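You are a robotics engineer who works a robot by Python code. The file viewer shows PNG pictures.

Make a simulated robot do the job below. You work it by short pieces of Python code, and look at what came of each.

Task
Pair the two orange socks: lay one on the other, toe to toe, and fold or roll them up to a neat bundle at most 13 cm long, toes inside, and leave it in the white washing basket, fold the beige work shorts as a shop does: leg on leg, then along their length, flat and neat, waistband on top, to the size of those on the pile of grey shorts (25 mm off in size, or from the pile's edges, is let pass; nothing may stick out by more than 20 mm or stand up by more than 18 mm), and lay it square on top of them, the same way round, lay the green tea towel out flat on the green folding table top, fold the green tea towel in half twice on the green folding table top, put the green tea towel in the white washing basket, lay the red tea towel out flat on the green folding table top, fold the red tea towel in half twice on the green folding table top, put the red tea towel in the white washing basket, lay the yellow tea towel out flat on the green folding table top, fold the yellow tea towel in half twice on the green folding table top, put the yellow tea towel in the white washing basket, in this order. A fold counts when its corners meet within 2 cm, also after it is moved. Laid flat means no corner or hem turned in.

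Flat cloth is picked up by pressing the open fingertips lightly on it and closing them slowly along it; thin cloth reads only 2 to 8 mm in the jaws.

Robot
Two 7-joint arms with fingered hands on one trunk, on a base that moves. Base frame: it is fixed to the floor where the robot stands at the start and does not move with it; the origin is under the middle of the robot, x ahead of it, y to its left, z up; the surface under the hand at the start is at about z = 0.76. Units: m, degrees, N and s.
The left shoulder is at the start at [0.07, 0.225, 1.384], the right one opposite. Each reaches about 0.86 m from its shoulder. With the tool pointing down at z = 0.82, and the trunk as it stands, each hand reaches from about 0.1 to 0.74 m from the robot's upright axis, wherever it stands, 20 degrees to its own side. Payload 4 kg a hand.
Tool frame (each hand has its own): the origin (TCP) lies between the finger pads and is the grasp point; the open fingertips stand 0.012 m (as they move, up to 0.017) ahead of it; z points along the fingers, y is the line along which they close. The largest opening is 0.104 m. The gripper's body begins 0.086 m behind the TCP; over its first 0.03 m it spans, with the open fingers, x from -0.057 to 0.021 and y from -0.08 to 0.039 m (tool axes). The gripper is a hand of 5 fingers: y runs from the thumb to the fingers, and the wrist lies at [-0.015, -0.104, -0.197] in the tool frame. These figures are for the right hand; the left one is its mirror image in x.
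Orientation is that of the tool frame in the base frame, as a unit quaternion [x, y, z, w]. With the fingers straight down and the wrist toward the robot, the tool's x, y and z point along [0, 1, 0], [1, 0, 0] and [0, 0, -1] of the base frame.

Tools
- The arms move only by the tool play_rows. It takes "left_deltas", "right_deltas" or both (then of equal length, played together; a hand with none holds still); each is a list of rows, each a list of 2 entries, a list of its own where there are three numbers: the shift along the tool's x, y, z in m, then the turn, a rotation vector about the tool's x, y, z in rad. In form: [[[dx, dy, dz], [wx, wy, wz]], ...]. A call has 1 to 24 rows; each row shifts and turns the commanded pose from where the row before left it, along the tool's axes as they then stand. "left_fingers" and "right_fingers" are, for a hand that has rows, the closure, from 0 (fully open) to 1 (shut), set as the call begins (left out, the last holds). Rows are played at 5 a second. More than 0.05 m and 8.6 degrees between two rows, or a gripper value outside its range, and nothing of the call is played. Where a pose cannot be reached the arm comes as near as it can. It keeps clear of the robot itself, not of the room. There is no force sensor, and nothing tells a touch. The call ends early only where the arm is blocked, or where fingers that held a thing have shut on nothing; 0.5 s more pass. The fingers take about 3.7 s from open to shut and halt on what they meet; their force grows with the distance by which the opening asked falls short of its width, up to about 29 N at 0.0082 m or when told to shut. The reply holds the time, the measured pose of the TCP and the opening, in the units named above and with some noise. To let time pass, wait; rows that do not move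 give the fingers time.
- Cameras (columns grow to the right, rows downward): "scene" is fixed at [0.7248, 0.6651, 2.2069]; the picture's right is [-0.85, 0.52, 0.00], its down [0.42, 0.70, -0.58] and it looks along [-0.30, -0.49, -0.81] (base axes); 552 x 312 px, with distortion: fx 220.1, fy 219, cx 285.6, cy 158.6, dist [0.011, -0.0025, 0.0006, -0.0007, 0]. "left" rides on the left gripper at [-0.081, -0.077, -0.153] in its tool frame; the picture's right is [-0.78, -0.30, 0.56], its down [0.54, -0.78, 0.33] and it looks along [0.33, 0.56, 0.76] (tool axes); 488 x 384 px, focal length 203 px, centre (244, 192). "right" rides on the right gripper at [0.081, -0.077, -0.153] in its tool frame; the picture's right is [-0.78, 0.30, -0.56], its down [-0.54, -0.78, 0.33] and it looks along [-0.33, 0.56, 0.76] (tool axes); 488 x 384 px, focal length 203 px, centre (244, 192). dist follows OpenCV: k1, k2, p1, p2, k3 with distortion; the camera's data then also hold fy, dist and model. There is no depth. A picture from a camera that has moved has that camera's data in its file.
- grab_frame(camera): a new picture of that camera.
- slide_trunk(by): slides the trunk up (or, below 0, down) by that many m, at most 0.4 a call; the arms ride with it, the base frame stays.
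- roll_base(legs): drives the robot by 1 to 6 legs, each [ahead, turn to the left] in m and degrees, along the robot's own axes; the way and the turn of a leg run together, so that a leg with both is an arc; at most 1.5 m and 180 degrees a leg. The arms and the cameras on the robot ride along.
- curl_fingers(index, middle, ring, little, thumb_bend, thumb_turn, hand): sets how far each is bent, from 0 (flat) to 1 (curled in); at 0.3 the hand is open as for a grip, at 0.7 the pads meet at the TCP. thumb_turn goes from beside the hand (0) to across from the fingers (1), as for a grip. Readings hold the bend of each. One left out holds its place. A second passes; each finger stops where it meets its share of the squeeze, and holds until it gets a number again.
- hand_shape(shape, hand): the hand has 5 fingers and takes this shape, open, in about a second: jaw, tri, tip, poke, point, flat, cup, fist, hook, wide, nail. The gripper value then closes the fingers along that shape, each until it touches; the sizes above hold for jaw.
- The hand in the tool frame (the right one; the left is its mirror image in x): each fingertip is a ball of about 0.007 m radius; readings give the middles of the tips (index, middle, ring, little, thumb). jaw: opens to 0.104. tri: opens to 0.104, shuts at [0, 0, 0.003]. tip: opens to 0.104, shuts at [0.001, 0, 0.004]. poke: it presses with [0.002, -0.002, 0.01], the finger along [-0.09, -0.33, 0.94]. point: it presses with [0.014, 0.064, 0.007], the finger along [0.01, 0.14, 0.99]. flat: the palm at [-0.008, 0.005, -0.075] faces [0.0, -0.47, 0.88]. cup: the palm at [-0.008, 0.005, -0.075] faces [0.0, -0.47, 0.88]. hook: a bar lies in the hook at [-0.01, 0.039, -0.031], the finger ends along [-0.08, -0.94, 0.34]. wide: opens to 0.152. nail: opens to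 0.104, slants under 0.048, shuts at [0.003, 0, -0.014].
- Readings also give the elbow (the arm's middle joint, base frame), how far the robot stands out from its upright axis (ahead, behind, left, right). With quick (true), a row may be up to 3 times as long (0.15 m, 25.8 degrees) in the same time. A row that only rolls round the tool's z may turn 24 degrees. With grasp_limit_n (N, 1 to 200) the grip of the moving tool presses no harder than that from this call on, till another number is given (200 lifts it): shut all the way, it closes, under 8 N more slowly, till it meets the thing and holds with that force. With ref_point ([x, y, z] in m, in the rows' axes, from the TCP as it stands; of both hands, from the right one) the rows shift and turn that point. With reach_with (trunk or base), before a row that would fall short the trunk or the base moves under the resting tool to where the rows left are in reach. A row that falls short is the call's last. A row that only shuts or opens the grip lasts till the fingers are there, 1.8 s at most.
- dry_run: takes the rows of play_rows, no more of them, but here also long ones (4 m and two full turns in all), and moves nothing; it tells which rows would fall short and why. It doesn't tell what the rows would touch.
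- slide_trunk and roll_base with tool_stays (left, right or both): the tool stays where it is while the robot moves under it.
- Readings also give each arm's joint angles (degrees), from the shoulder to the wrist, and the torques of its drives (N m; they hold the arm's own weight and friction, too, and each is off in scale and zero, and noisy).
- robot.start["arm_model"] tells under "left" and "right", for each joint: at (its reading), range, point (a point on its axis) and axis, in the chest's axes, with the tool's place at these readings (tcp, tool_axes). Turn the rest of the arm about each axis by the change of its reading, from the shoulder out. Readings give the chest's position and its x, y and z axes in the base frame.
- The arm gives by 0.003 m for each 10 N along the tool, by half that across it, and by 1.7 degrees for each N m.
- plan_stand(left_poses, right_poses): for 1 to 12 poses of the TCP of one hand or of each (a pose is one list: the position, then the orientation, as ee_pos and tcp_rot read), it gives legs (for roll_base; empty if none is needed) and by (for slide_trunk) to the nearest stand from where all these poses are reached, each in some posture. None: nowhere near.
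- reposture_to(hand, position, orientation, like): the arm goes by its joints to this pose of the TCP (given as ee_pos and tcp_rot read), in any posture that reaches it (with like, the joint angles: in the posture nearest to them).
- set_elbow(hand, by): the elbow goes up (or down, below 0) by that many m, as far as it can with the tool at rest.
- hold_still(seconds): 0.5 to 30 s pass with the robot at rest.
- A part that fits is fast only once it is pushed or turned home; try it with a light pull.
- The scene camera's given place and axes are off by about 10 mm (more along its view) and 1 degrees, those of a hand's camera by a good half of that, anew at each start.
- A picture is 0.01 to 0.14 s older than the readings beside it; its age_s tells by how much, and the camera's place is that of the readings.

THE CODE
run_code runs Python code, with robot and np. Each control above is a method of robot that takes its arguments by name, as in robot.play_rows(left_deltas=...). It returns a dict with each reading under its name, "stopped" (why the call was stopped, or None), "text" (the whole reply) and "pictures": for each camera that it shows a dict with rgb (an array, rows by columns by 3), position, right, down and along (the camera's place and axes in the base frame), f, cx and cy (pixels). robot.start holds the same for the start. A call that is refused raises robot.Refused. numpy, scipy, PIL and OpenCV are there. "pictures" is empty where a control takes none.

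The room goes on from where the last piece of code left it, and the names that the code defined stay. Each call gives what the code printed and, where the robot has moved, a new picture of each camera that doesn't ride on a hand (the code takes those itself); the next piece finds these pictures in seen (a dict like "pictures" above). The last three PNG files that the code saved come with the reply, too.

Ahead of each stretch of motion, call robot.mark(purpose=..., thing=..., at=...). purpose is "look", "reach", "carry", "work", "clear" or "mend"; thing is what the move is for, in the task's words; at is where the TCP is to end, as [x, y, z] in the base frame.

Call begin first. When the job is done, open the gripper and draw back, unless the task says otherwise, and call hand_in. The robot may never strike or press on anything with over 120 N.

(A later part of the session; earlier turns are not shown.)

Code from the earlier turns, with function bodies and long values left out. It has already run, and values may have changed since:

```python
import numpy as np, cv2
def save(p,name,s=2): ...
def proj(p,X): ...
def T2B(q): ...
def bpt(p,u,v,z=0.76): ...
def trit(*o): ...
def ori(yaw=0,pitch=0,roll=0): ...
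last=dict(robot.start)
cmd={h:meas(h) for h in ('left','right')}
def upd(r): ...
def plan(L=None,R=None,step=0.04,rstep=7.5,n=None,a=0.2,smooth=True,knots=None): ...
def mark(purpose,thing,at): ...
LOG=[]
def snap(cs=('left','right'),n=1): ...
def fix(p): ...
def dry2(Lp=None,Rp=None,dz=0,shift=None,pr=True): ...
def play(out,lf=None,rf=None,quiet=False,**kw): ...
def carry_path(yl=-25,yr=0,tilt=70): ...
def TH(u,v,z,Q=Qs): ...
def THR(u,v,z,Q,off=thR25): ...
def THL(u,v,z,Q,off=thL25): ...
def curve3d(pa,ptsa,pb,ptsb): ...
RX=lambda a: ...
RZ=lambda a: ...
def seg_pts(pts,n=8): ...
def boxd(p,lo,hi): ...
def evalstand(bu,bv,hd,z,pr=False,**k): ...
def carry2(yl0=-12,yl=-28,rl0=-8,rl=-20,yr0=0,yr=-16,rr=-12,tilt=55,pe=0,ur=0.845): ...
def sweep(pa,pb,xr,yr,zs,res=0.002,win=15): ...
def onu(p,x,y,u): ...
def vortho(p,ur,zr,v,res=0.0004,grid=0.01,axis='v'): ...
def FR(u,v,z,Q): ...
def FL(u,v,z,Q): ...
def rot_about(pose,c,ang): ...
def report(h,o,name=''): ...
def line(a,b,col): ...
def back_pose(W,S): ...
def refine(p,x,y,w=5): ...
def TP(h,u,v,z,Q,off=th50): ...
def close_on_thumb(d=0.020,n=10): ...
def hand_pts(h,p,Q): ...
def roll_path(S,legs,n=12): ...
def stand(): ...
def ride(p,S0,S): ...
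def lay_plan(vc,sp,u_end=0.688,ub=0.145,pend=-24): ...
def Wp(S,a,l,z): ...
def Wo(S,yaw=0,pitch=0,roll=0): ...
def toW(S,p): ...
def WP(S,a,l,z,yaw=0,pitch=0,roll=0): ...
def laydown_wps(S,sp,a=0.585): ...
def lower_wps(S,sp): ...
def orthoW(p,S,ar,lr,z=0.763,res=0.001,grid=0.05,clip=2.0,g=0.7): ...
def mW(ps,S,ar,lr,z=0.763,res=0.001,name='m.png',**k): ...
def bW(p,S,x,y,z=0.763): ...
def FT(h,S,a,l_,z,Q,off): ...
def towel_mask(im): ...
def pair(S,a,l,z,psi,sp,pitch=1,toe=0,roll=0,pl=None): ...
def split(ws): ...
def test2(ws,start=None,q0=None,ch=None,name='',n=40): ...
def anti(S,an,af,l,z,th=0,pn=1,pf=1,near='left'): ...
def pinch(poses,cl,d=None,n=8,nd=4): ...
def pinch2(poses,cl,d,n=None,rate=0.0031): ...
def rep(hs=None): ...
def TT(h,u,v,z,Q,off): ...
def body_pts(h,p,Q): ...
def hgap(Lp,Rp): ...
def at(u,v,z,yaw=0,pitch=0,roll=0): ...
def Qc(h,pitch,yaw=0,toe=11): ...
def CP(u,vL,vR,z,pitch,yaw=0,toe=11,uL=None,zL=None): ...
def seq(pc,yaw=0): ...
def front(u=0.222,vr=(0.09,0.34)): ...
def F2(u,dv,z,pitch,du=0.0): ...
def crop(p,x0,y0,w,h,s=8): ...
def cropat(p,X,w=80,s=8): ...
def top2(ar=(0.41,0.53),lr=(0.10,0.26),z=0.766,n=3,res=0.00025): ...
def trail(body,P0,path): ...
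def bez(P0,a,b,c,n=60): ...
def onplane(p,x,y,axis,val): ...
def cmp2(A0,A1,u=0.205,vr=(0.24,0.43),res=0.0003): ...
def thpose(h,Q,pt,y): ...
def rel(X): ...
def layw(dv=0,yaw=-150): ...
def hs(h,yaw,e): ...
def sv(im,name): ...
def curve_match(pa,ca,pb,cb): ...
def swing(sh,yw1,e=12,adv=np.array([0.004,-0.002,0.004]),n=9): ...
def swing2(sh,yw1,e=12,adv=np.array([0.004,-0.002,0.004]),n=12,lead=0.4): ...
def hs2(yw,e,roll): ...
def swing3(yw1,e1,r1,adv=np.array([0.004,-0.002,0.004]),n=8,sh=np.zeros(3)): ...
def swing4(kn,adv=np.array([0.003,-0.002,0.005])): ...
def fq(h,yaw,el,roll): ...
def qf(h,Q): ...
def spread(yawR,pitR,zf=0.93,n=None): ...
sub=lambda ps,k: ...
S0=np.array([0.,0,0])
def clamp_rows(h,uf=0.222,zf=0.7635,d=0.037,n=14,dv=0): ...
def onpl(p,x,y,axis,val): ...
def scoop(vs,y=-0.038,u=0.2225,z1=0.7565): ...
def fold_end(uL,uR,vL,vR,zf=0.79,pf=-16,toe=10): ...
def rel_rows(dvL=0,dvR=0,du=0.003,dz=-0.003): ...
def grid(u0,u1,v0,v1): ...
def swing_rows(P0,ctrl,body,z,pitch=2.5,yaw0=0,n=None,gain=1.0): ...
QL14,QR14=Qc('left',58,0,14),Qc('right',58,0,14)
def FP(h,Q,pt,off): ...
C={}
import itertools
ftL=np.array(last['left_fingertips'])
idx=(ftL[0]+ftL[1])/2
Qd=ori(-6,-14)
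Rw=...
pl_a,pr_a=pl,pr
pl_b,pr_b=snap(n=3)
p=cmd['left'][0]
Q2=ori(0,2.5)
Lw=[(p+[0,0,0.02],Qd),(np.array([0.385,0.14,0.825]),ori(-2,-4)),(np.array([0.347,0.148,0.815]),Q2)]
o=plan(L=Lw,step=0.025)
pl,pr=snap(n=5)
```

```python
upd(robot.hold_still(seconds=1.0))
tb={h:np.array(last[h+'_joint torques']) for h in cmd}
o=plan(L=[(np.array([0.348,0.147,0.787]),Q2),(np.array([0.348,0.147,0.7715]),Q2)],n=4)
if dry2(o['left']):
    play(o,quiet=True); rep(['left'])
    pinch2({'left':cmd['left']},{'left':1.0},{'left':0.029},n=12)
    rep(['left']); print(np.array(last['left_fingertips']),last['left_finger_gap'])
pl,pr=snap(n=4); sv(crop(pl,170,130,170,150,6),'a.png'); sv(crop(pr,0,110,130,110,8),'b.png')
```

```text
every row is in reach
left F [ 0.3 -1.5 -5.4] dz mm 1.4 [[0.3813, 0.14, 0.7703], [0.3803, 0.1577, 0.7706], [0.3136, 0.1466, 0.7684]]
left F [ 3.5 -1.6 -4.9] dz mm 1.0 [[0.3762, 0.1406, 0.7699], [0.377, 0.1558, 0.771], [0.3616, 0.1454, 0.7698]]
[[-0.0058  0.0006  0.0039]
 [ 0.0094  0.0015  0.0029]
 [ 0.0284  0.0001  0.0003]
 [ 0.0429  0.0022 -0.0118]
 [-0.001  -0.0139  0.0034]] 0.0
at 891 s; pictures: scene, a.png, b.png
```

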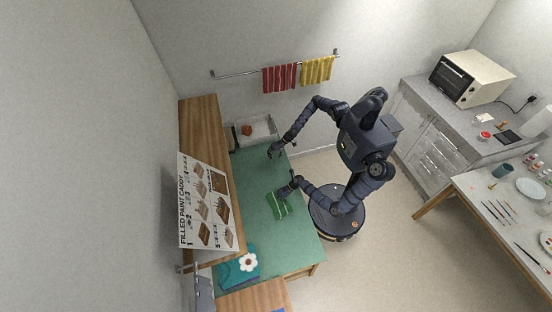

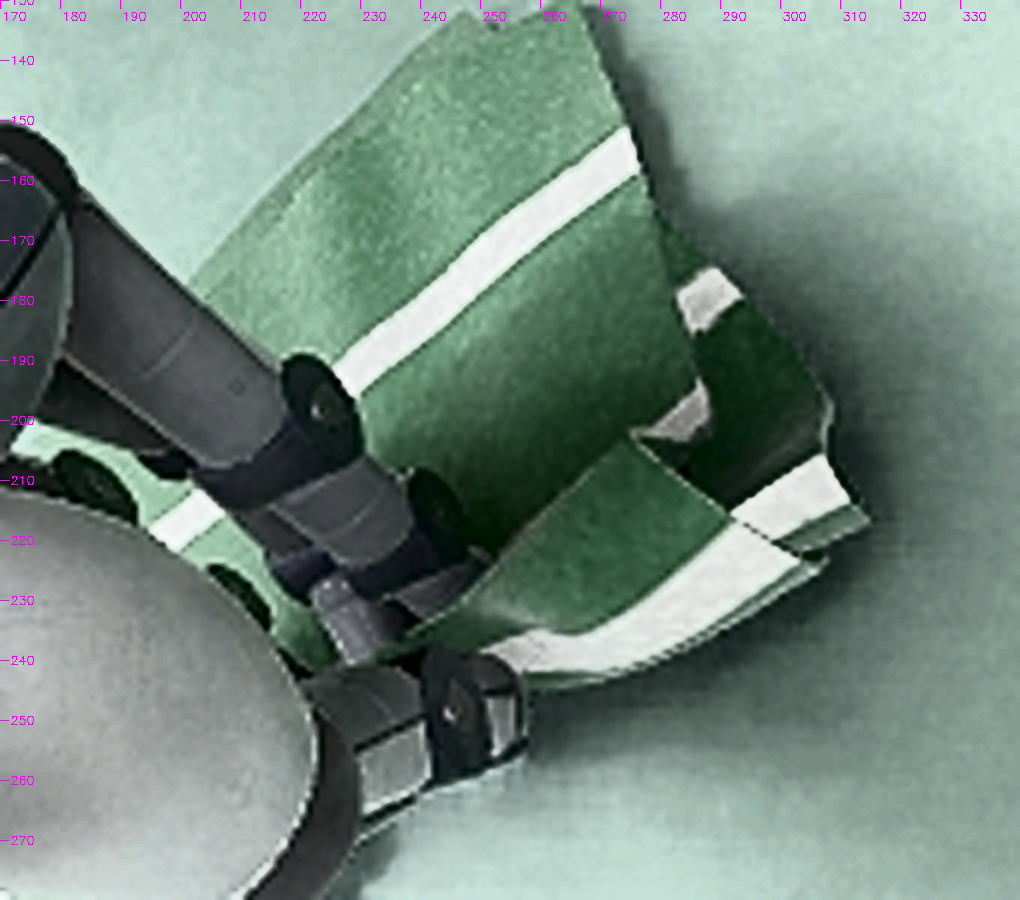

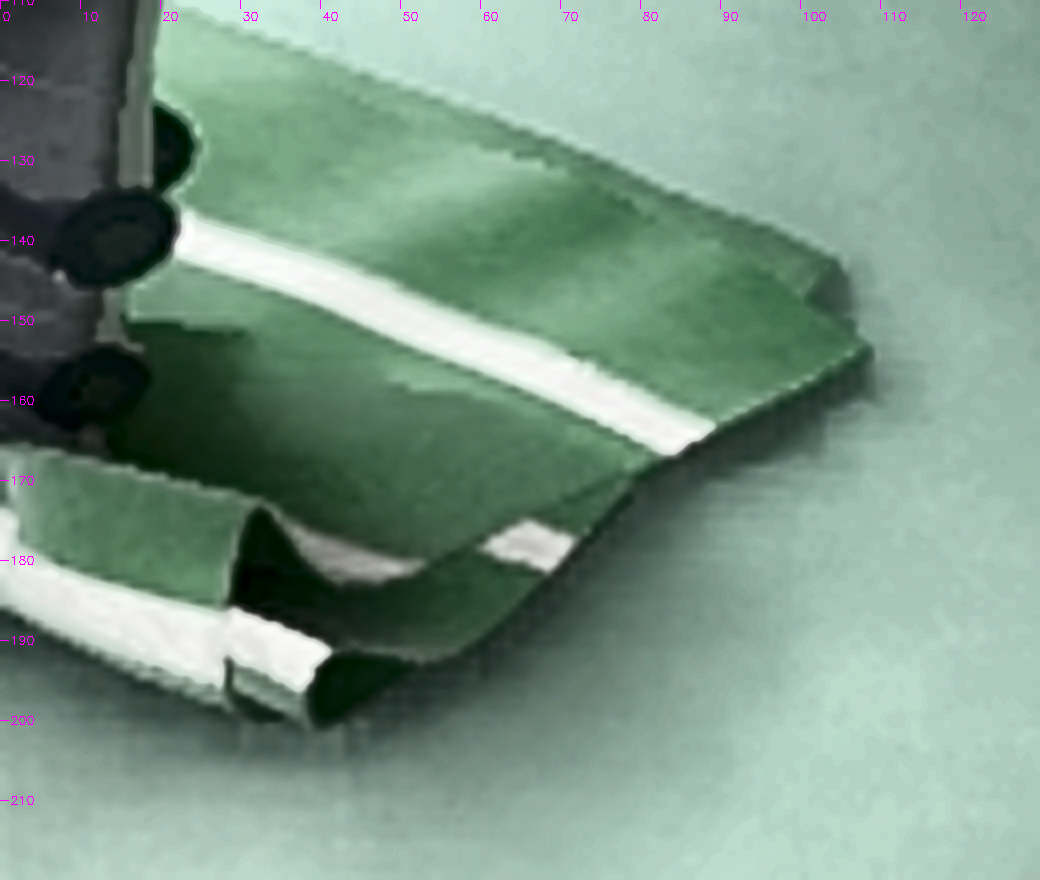

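```python
P2=cmd['left'][0][:2].copy(); print(P2)
ctrl2=((0.295,0.160),(0.243,0.245),(0.257,0.335))
W,th=swing_rows(P2,ctrl2,grid(0.362,0.478,0.092,0.298),0.7795,yaw0=0,gain=0.98); print(th)
W=[(cmd['left'][0]+[0,0,0.008],Q2)]+W
o=plan(L=W,step=0.018,rstep=6)
print(len(o['left']))
mark('carry','green tea towel',W[-1][0])
if dry2(o['left']): play(o)
pl,pr=snap(n=3); ps,=snap(['scene'],n=6)
mW([pl,ps],S0,(0.16,0.46),(0.16,0.42),res=0.0005,grid=0.02,z=0.767); save(pl,'a.png',2)
```

```text
[0.377 0.147]
-92.78219214585387
20
   every row is in reach
left T [0.2562 0.3351 0.7799] ypr [-92.9   2.4  -0.1] err mm [-0.8  0.1  0.4] gap 0.0 elbow [0.203 0.586 1.24 ] q [85.4, 35.2, -147.1, 94.5, 5.6, 16.0, 50.0]
 t 895.8 base [-0.0864, 0.2037, -13.5] chest [-0.1356  0.1763  1.2791] stopped None
at 896 s; pictures: scene, m.png, a.png
```

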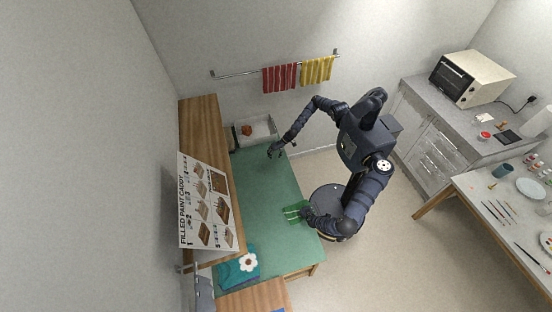

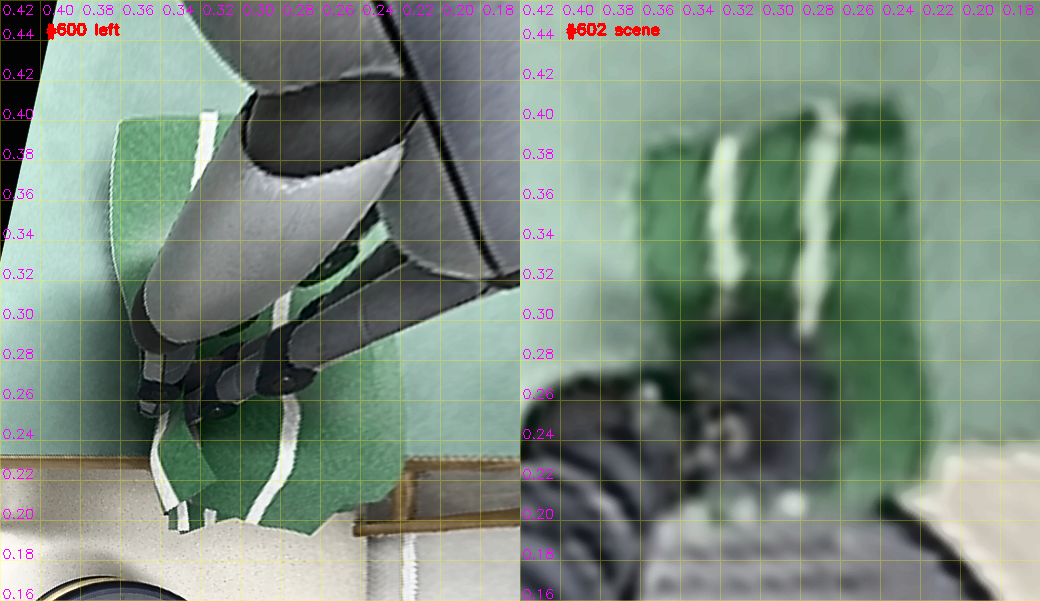

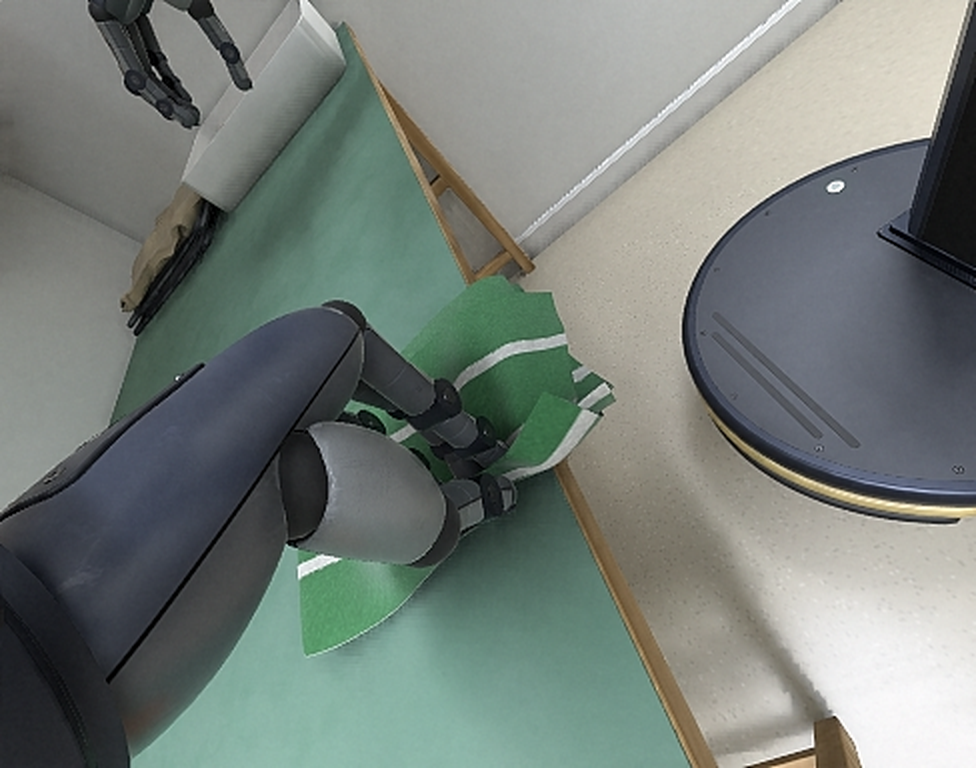

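```python
p,Q=cmd['left']
mark('clear','green tea towel',p+[0,0.01,0.04])
play(plan(L=[(p+[0,0,-0.007],Q)],n=1),quiet=True)
pinch2({'left':cmd['left']},{'left':0.6},{'left':-0.014},n=7)
rep(['left'])
pl,pr=snap(n=3); save(pl,'a.png',2); pl_a=pl
mW([pl],S0,(0.16,0.46),(0.16,0.42),res=0.0005,grid=0.02,z=0.767)
```

```text
left F [ 3.9  9.2 -1.9] dz mm 1.5 [[0.2504, 0.3198, 0.7701], [0.2678, 0.3186, 0.7712], [0.2589, 0.3766, 0.7693]]
at 898 s; pictures: scene, a.png, m.png
```

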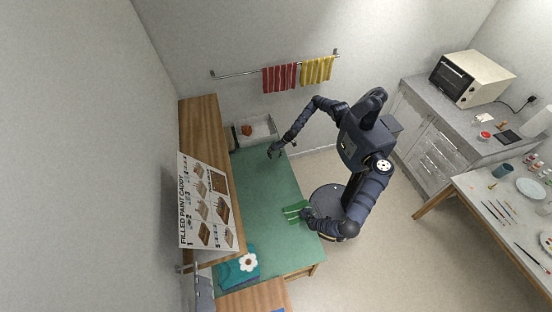

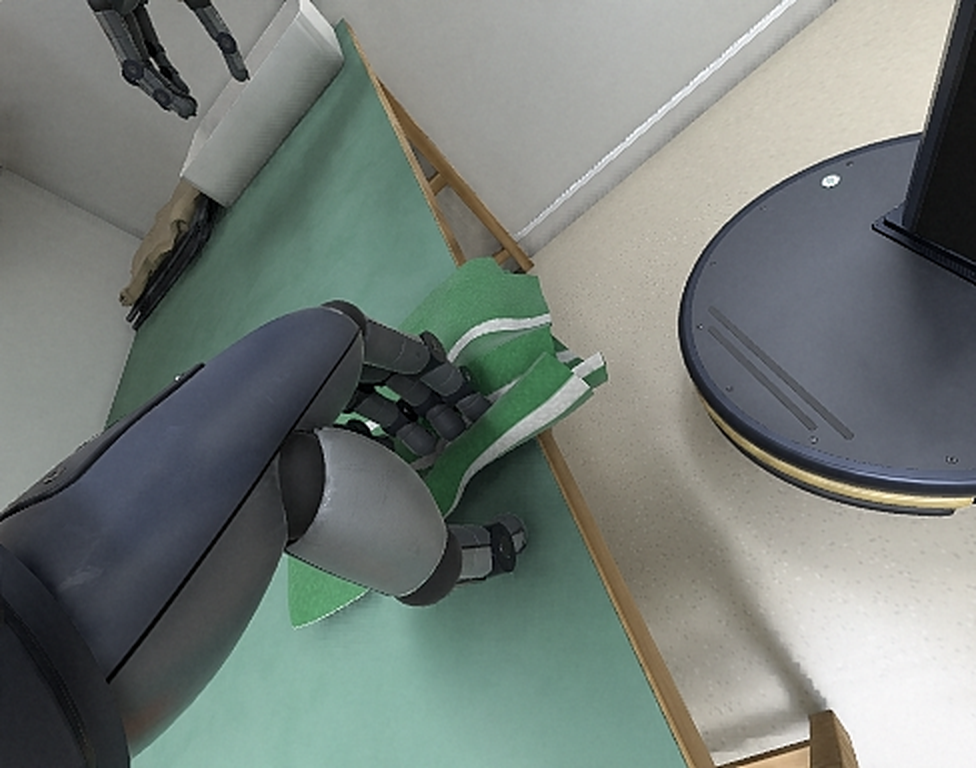

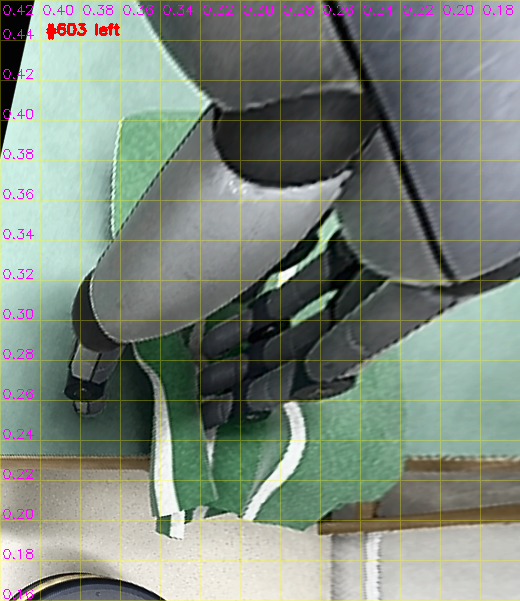

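```python
p,Q=cmd['left']
Lw=[(p+[0,0.004,0.025],Q),(np.array([0.225,0.345,0.835]),ori(-62,18)),(np.array([0.19,0.305,0.82]),Qc('left',42,-22,10)),(np.array([0.18,0.272,0.795]),QL14)]
o=plan(L=Lw,step=0.035,rstep=8.2,knots=[0,0.1,0.42,0.75,1])
mark('reach','green tea towel',[0.222,0.265,0.767])
if dry2(o['left']): play(o,lf=0.36)
pl,pr=snap(n=4); save(pl,'a.png',2); sv(crop(pl,180,180,170,120,7),'b.png')
ps,=snap(['scene'],n=6); mW([ps],S0,(0.16,0.46),(0.16,0.42),res=0.0005,grid=0.02,z=0.767)
```

```text
every row is in reach
left T [0.1797 0.2724 0.7954] ypr [ -0.2  58.  -14.3] err mm [-0.3  0.4  0.4] gap 0.0656 elbow [-0.262  0.387  1.012] q [-39.2, -1.6, -9.9, 90.3, -8.9, 43.7, 7.0]
 t 903.2 base [-0.0864, 0.2037, -13.5] chest [-0.1359  0.1763  1.28  ] stopped None
at 903 s; pictures: scene, a.png, b.png, m.png
```

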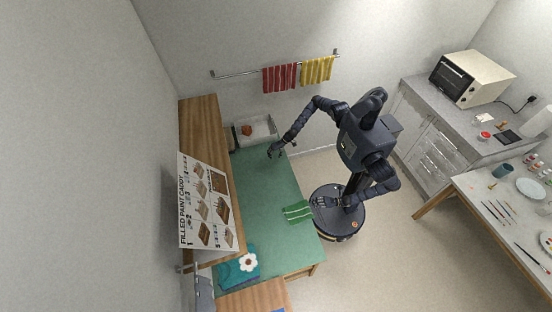

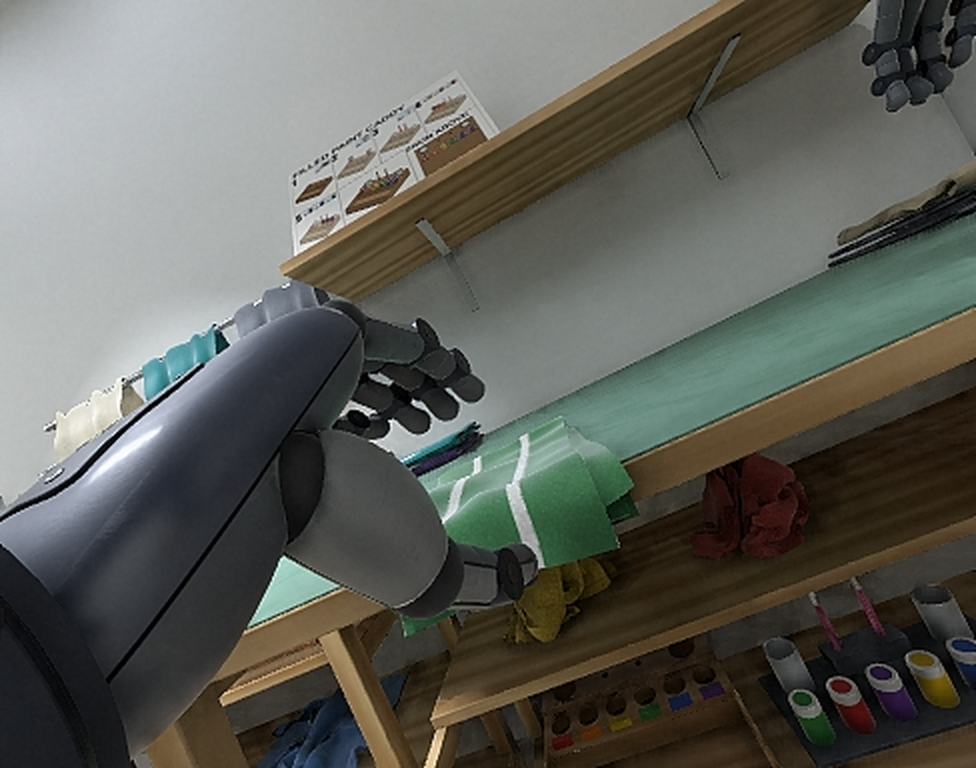

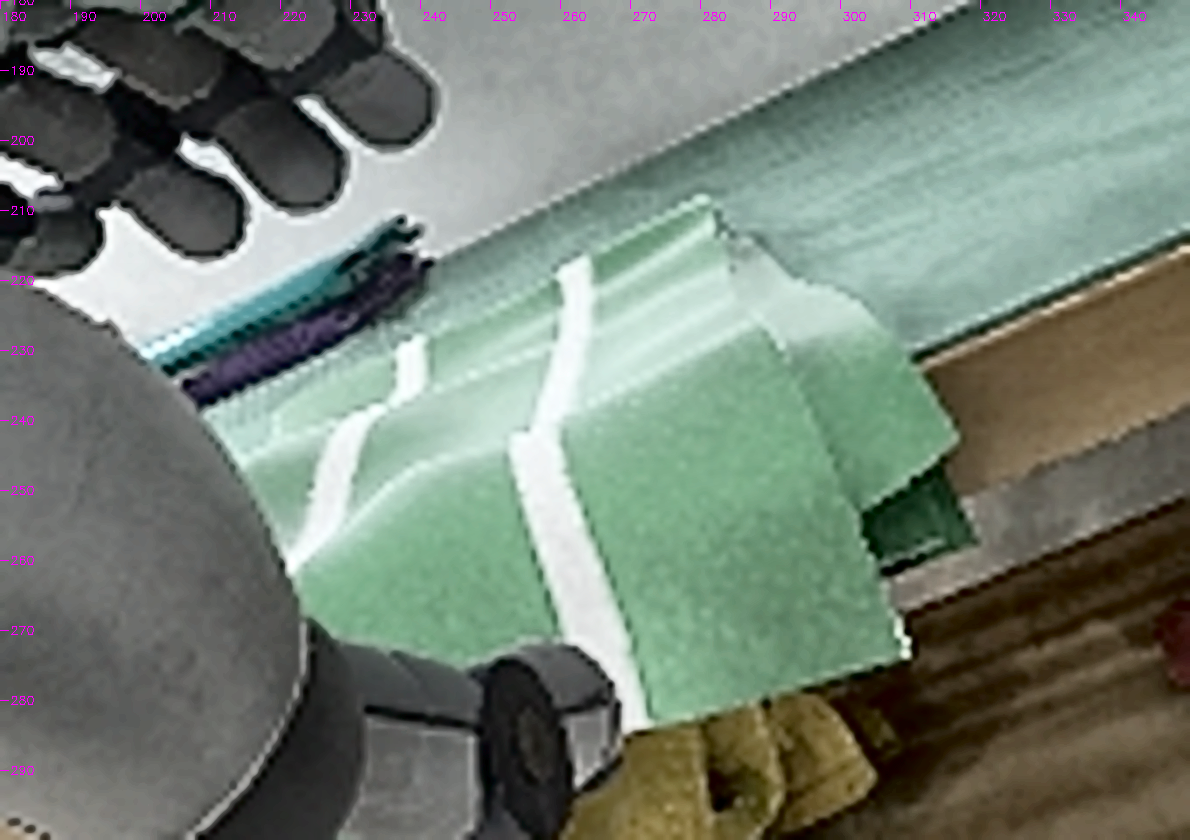

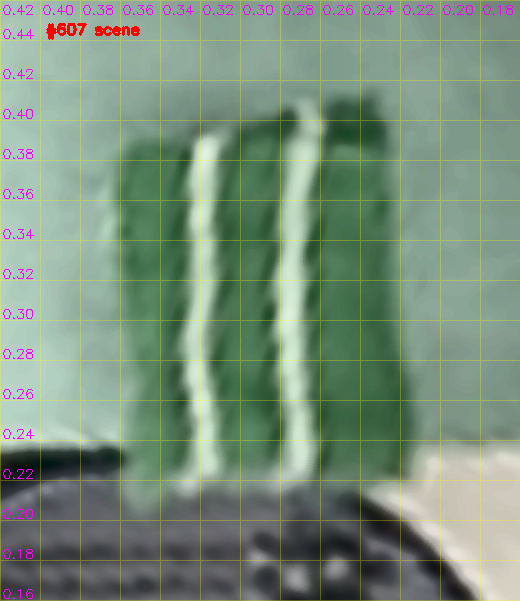

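```python
pl_v=pl
for k,a in {'top':(309.3,274),'second':(316.7,242.5),'third':(319,257.5),'fourth':(314.5,258)}.items():
    print(k,[onpl(pl,*a,0,u).round(4).tolist() for u in (0.205,0.215,0.225)])
for k,a in {'top side at edge':(291,228),'second side at edge':(309,230),'stripe at edge':(257,242)}.items():
    print(k,onpl(pl,*a,0,0.229).round(4))
sv(crop(pl_a,215,115,100,90,10),'a.png')
```

```text
top [[0.205, 0.2368, 0.7311], [0.215, 0.2372, 0.7266], [0.225, 0.2375, 0.7221]]
second [[0.205, 0.2177, 0.7554], [0.215, 0.2171, 0.7521], [0.225, 0.2164, 0.7488]]
third [[0.205, 0.222, 0.7418], [0.215, 0.2215, 0.7378], [0.225, 0.2211, 0.7339]]
fourth [[0.205, 0.2259, 0.743], [0.215, 0.2257, 0.7391], [0.225, 0.2254, 0.7351]]
top side at edge [0.229  0.2335 0.7722]
second side at edge [0.229  0.2175 0.7626]
stripe at edge [0.229  0.2733 0.7735]
at 903 s; pictures: a.png
```

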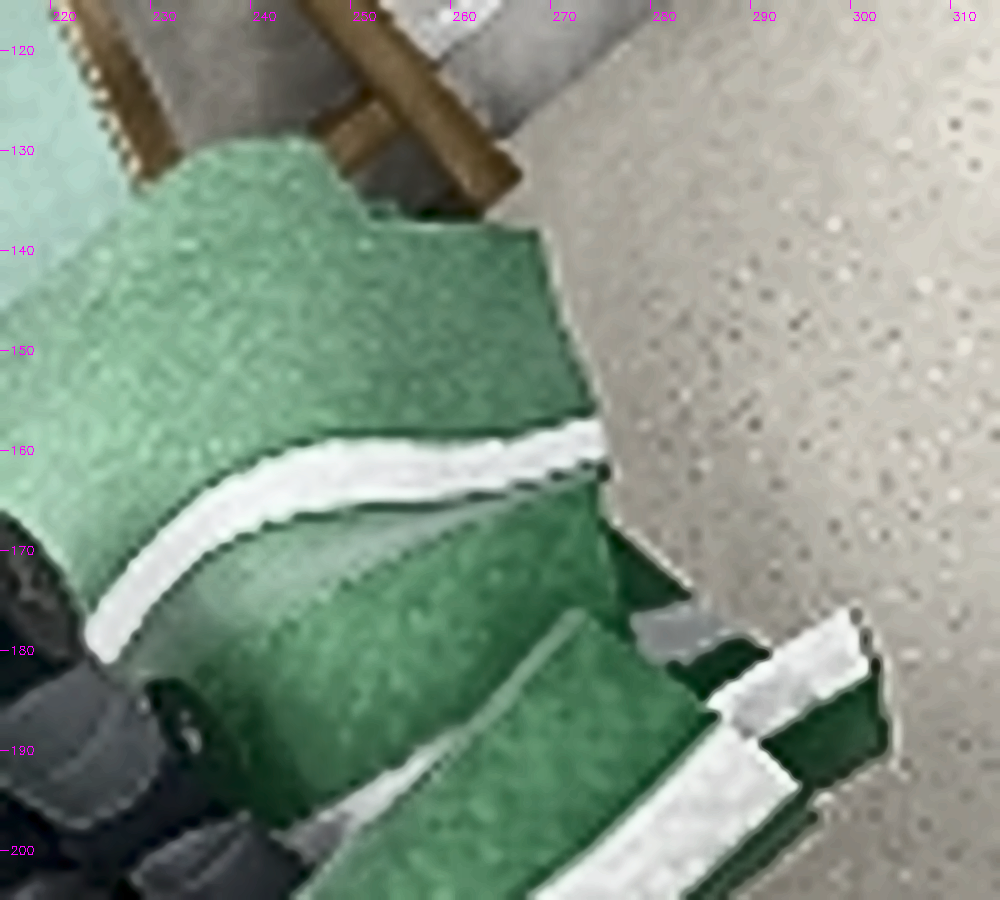

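```python
ftL=np.array(last['left_fingertips']); midL=ftL[1]; yl=ftL[4][1]
Lw=[(np.array([0.186,0.262,0.757]),QL14),FP('left',QL14,[0.238,0.268,0.785],midL),FP('left',QL14,[0.244,0.268,0.7745],midL),FP('left',QL14,[0.245,0.268,0.768],midL)]
o=plan(L=Lw,n=7,knots=[0,0.35,0.65,0.83,1])
mark('mend','green tea towel',Lw[-1][0])
if dry2(o['left']):
    play({'left':o['left'][:-2]},quiet=True); tb['left']=np.array(last['left_joint torques'])
    play({'left':o['left'][-2:]},quiet=True); rep(['left'])
    pl_a,=snap(['left'],n=4)
    play(plan(L=[(cmd['left'][0]+[0.018,-0.016,0],QL14)],n=5),quiet=True); rep(['left'])
pl,=snap(['left'],n=4)
sv(np.hstack([crop(q,200,160,120,110,6) for q in (pl_a,pl)]),'a.png')
```

```text
every row is in reach
left F [ 0.1 -0.8 -1.9] dz mm 1.1 [[0.2384, 0.2512, 0.7709], [0.2435, 0.2675, 0.7695], [0.1977, 0.2557, 0.7026]]
left F [ 4.1 -3.1 -5. ] dz mm 1.5 [[0.2575, 0.2347, 0.7718], [0.2615, 0.2512, 0.77], [0.216, 0.2394, 0.7029]]
at 907 s; pictures: scene, a.png
```

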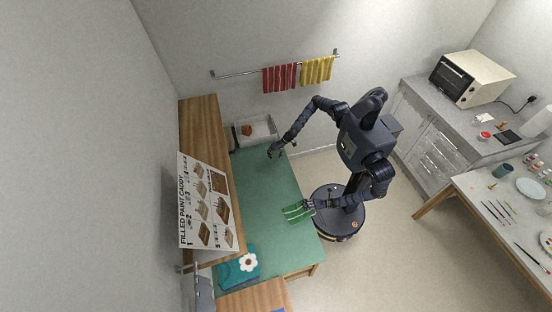

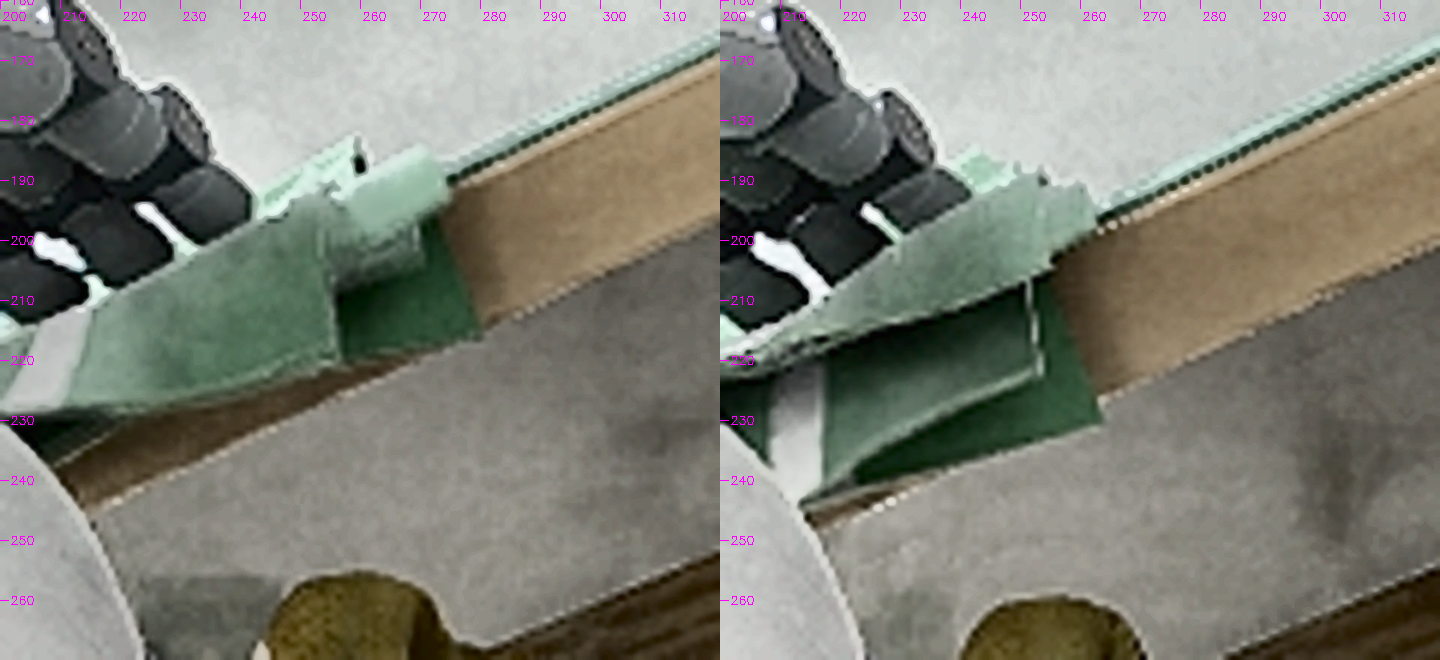

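```python
pl_b=pl
p=cmd['left'][0]
Lw=[(p+[0,0,0.009],QL14),thpose('left',QL14,[0.219,0.255,0.719],yl),thpose('left',QL14,[0.2225,0.259,0.7245],yl)]
o=plan(L=Lw,n=4,knots=[0,0.35,0.75,1])
mark('reach','green tea towel',[0.223,0.26,0.767])
if dry2(o['left']): play(o,quiet=True)
pl,=snap(['left'],n=5)
sv(crop(pl,200,185,120,110,9),'a.png')
ps,=snap(['scene'],n=6); mW([ps],S0,(0.16,0.46),(0.16,0.42),res=0.0005,grid=0.02,z=0.767)
```

```text
every row is in reach
at 908 s; pictures: scene, a.png, m.png
```

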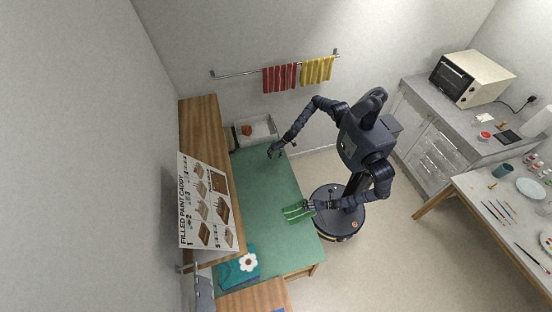

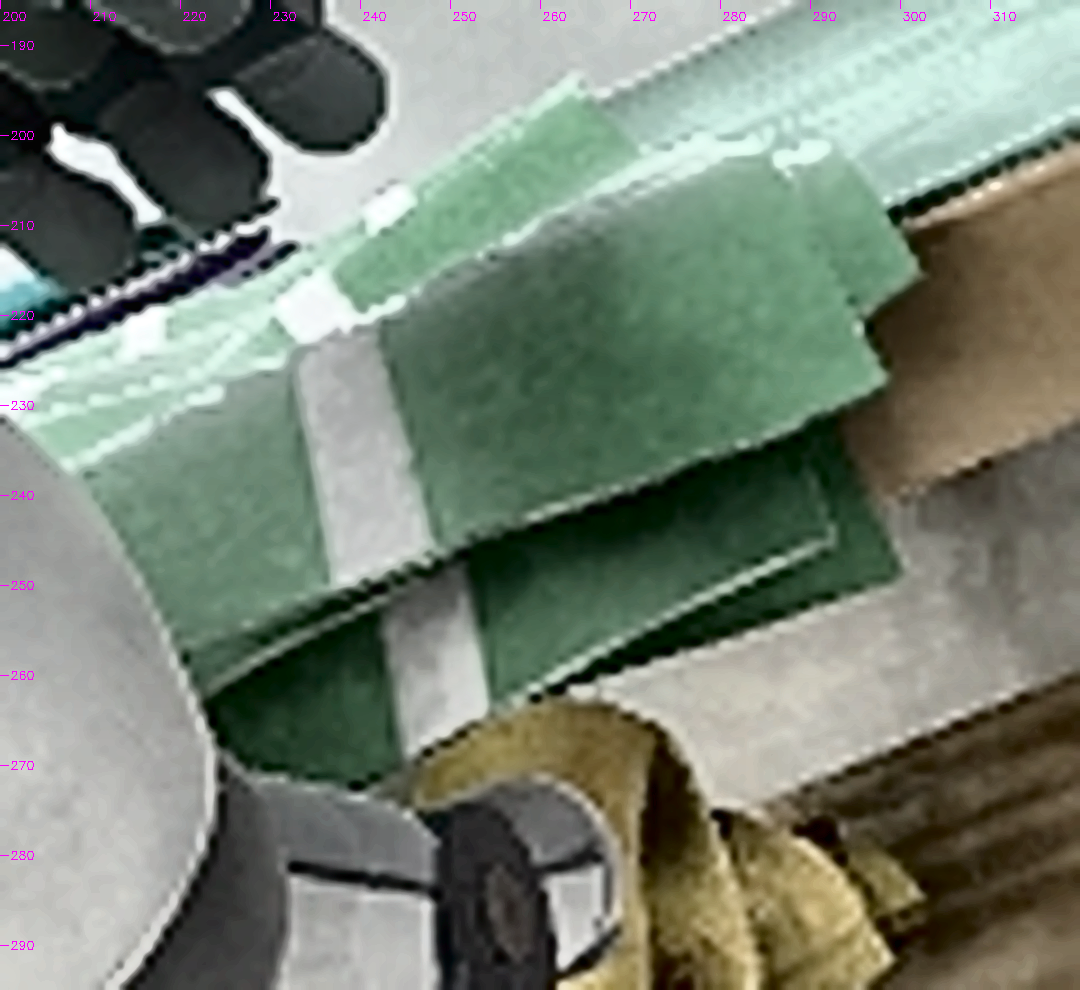

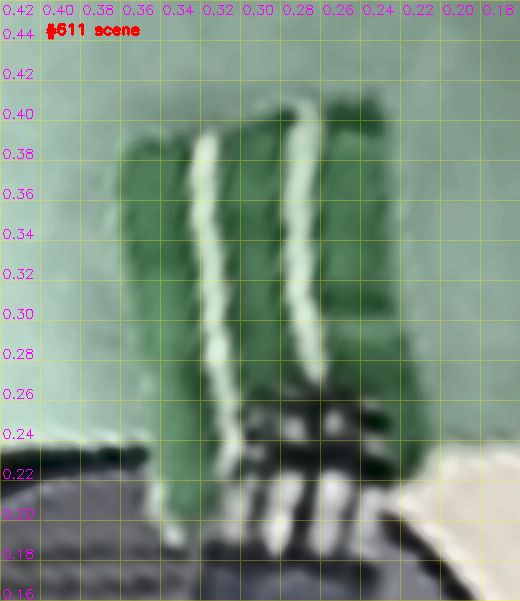

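```python
Lw=[thpose('left',QL14,[0.2238,0.259,0.730],yl),thpose('left',QL14,[0.2230,0.259,0.742],yl),thpose('left',QL14,[0.2215,0.259,0.7545],yl)]
Rw=[(np.array([0.32,-0.06,0.88]),Qc('right',11,0,9)),(np.array([0.28,0.02,0.865]),Qc('right',5,0,6)),(np.array([0.255,0.07,0.85]),Qc('right',0,0,4))]
o=plan(L=Lw,R=Rw,n=8,smooth=False,knots=[0,0.25,0.62,1])
print(hgap(o['left'],o['right']))
if dry2(o['left'],o['right']): play(o,quiet=True)
pl,pr=snap(n=5)
c=proj(pr,T2B([0.21,0.23,0.765])).astype(int); print(c)
sv(crop(pl,220,215,110,85,9),'a.png'); sv(crop(pr,max(0,c[0]-45),min(c[1]-45,384-90),100,90,10),'b.png'); save(pr,'c.png',2)
```

```text
0.14577534953082752
   every row is in reach
[ 35 219]
at 910 s; pictures: scene, a.png, b.png, c.png
```

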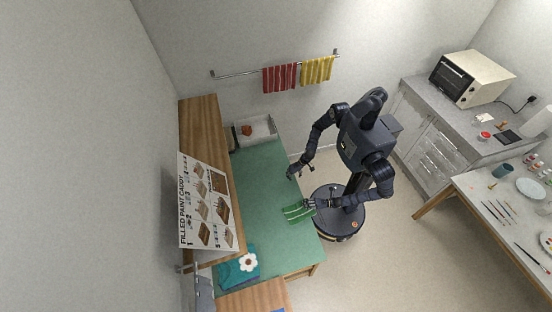

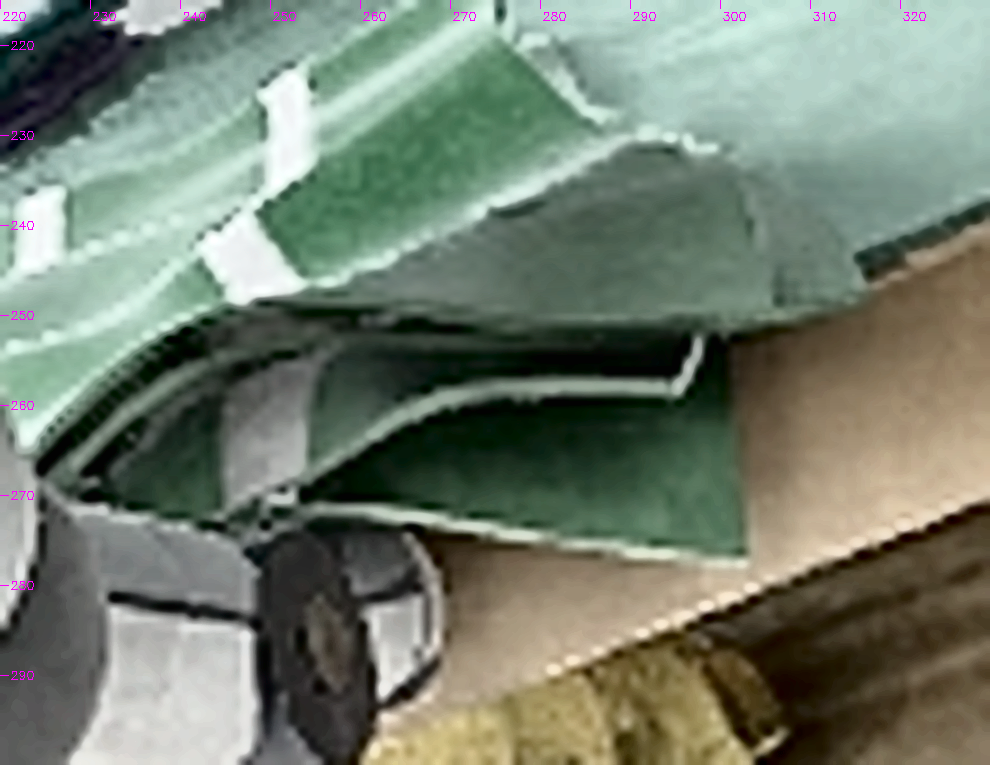

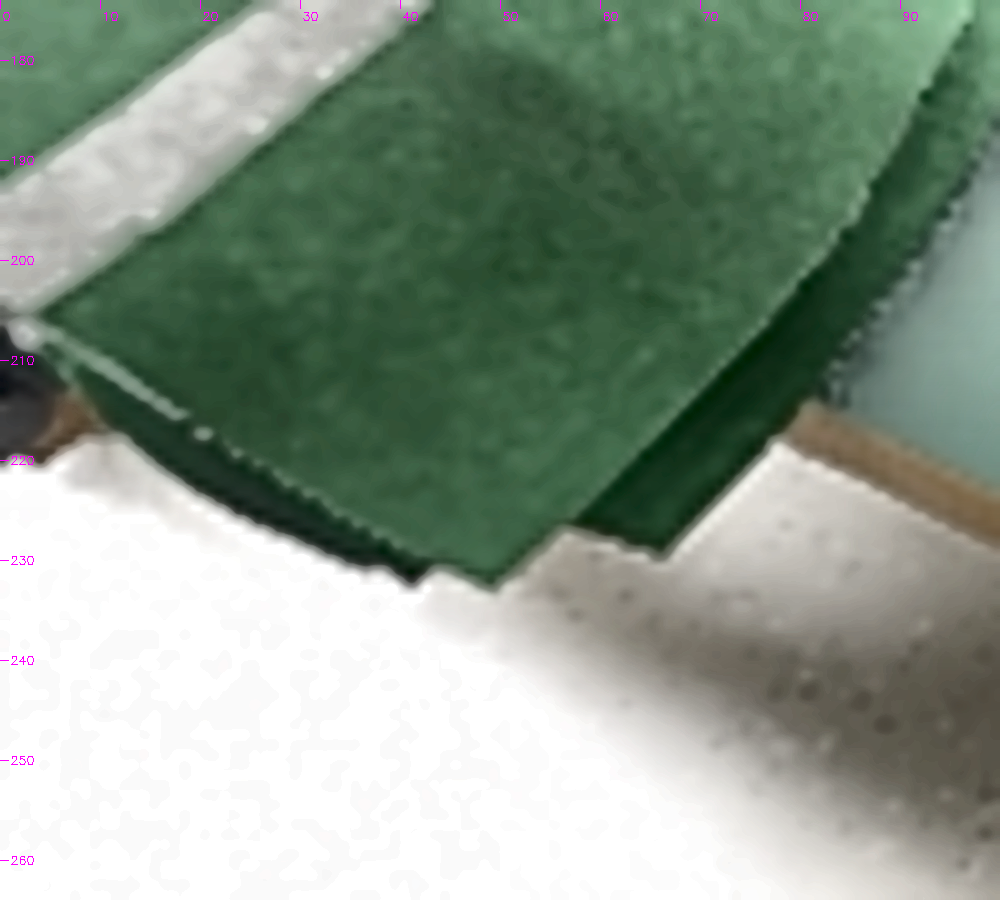

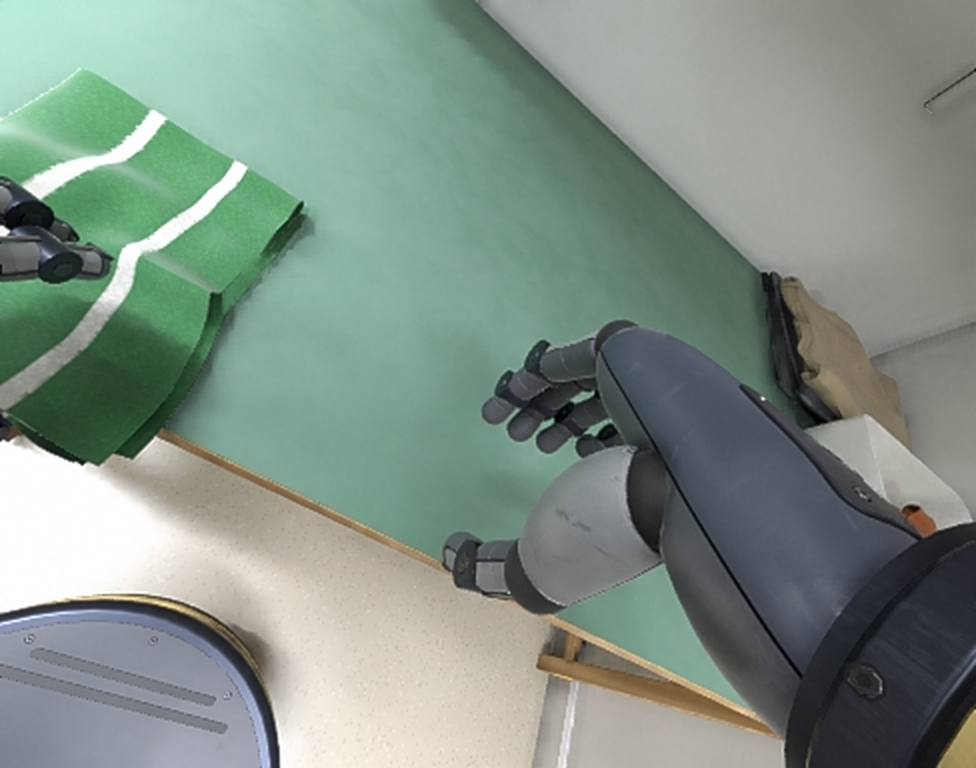

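```python
C={}
for k,(a,b) in {'top':((306.5,250),(49.5,233)),'second':((316.5,247.5),(66.5,230)),'third':((295.5,258.5),(41.5,232.5))}.items():
    C[k],e=trit((pl,*a),(pr,*b)); print(k,C[k],e)
for u in (0.21,0.215,0.22): x=onpl(pl,303,277,0,u); print('fourth',x,proj(pr,T2B(x)).round(0))
for a,b in itertools.combinations(C,2): print(a,b,np.linalg.norm(C[a]-C[b]).round(4))
print('edge',bpt(pr,82,214.5,0.7615),bpt(pr,200,275.5,0.7615))
mW([pr],S0,(0.17,0.44),(0.17,0.37),res=0.0004,grid=0.02,z=0.769)
```

```text
top [0.2044 0.2151 0.7677] [0.002, 0.002]
second [0.2127 0.2078 0.7637] [0.0024, 0.0024]
third [0.2026 0.2223 0.7656] [0.0036, 0.0036]
fourth [0.21   0.2272 0.7507] [ 43. 225.]
fourth [0.215  0.2275 0.7484] [ 47. 220.]
fourth [0.22   0.2278 0.7461] [ 52. 217.]
top second 0.0117
top third 0.0078
second third 0.0178
edge [0.2307 0.2049 0.7615] [0.2254 0.0674 0.7615]
at 910 s; pictures: m.png
```

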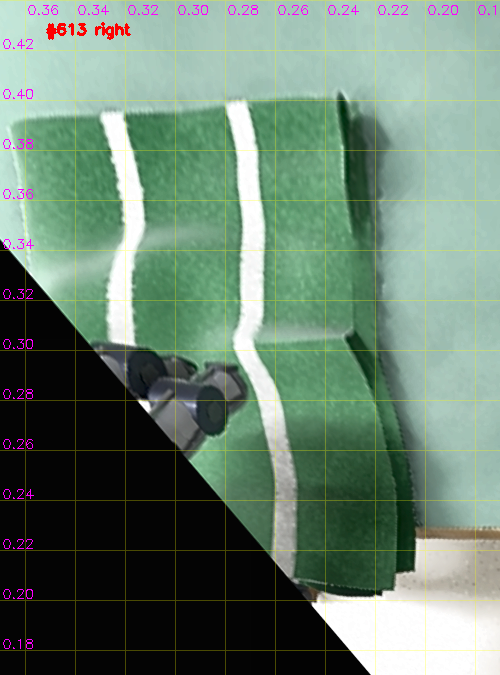

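```python
ftR=np.array(last['right_fingertips']); iR=ftR[0]
Qe=Qc('right',-12,0,0)
Rw=[FP('right',Qe,[0.262,0.15,0.815],iR),FP('right',Qe,[0.243,0.207,0.785],iR),FP('right',Qe,[0.243,0.2095,0.773],iR),FP('right',Qe,[0.243,0.2095,0.7655],iR)]
end=FP('right',Qe,[0.237,0.2215,0.7665],iR)
o=plan(R=Rw,n=9,knots=[0,0.35,0.7,0.86,1])
print(hgap([cmd['left']]*(len(o['right'])+1),o['right']+[end]),[(Qe@f).round(4) for f in ftR])
dry2(None,o['right']+[end])
```

```text
0.010675631146836532 [array([ 0.0313,  0.0058, -0.011 ]), array([ 0.0322, -0.0108, -0.0104]), array([ 0.0327, -0.0281, -0.0089]), array([ 0.0366, -0.0425,  0.0043]), array([-0.0338,  0.0002,  0.0039])]
   every row is in reach
at 910 s; pictures: scene
```

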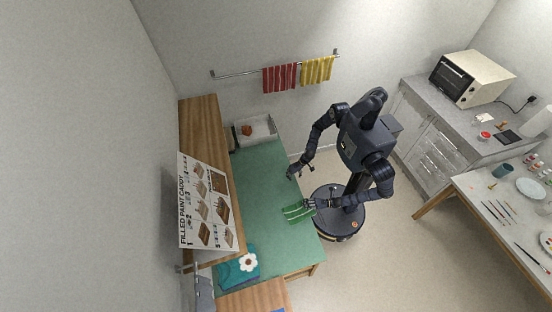

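```python
Qe=Qc('right',-12,8,6)
print([(Qe@f).round(4) for f in ftR])
Rw=[FP('right',Qe,[0.262,0.15,0.815],iR),FP('right',Qe,[0.243,0.207,0.785],iR),FP('right',Qe,[0.243,0.2095,0.773],iR),FP('right',Qe,[0.243,0.2095,0.7665],iR)]
end=FP('right',Qe,[0.237,0.2215,0.7670],iR)
pL=cmd['left'][0]
o=plan(L=[(pL+[-0.001,0.009,-0.002],QL14)]*4,R=Rw,n=9,knots=[0,0.35,0.7,0.86,1])
print(hgap(o['left']+o['left'][-1:],o['right']+[end]))
mark('mend','green tea towel',end[0])
if dry2(o['left'],o['right']):
    play({h:v[:-2] for h,v in o.items()},quiet=True); tb={h:np.array(last[h+'_joint torques']) for h in cmd}
    play({h:v[-2:] for h,v in o.items()},quiet=True); rep(['right'])
pl,pr=snap(n=4); save(pr,'a.png',2); sv(crop(pl,240,190,120,100,8),'b.png')
```

```text
[array([ 0.0302,  0.0105, -0.0104]), array([ 0.0331, -0.0058, -0.0115]), array([ 0.0356, -0.023 , -0.0117]), array([ 0.0414, -0.0381, -0.0001]), array([-0.0336, -0.0042,  0.004 ])]
0.014280443572379235
   every row is in reach
right F [ 1.7  2.  -7.5] dz mm 1.5 [[0.2429, 0.2103, 0.7681], [0.2458, 0.1939, 0.767], [0.1791, 0.1955, 0.7822]]
at 913 s; pictures: scene, a.png, b.png
```

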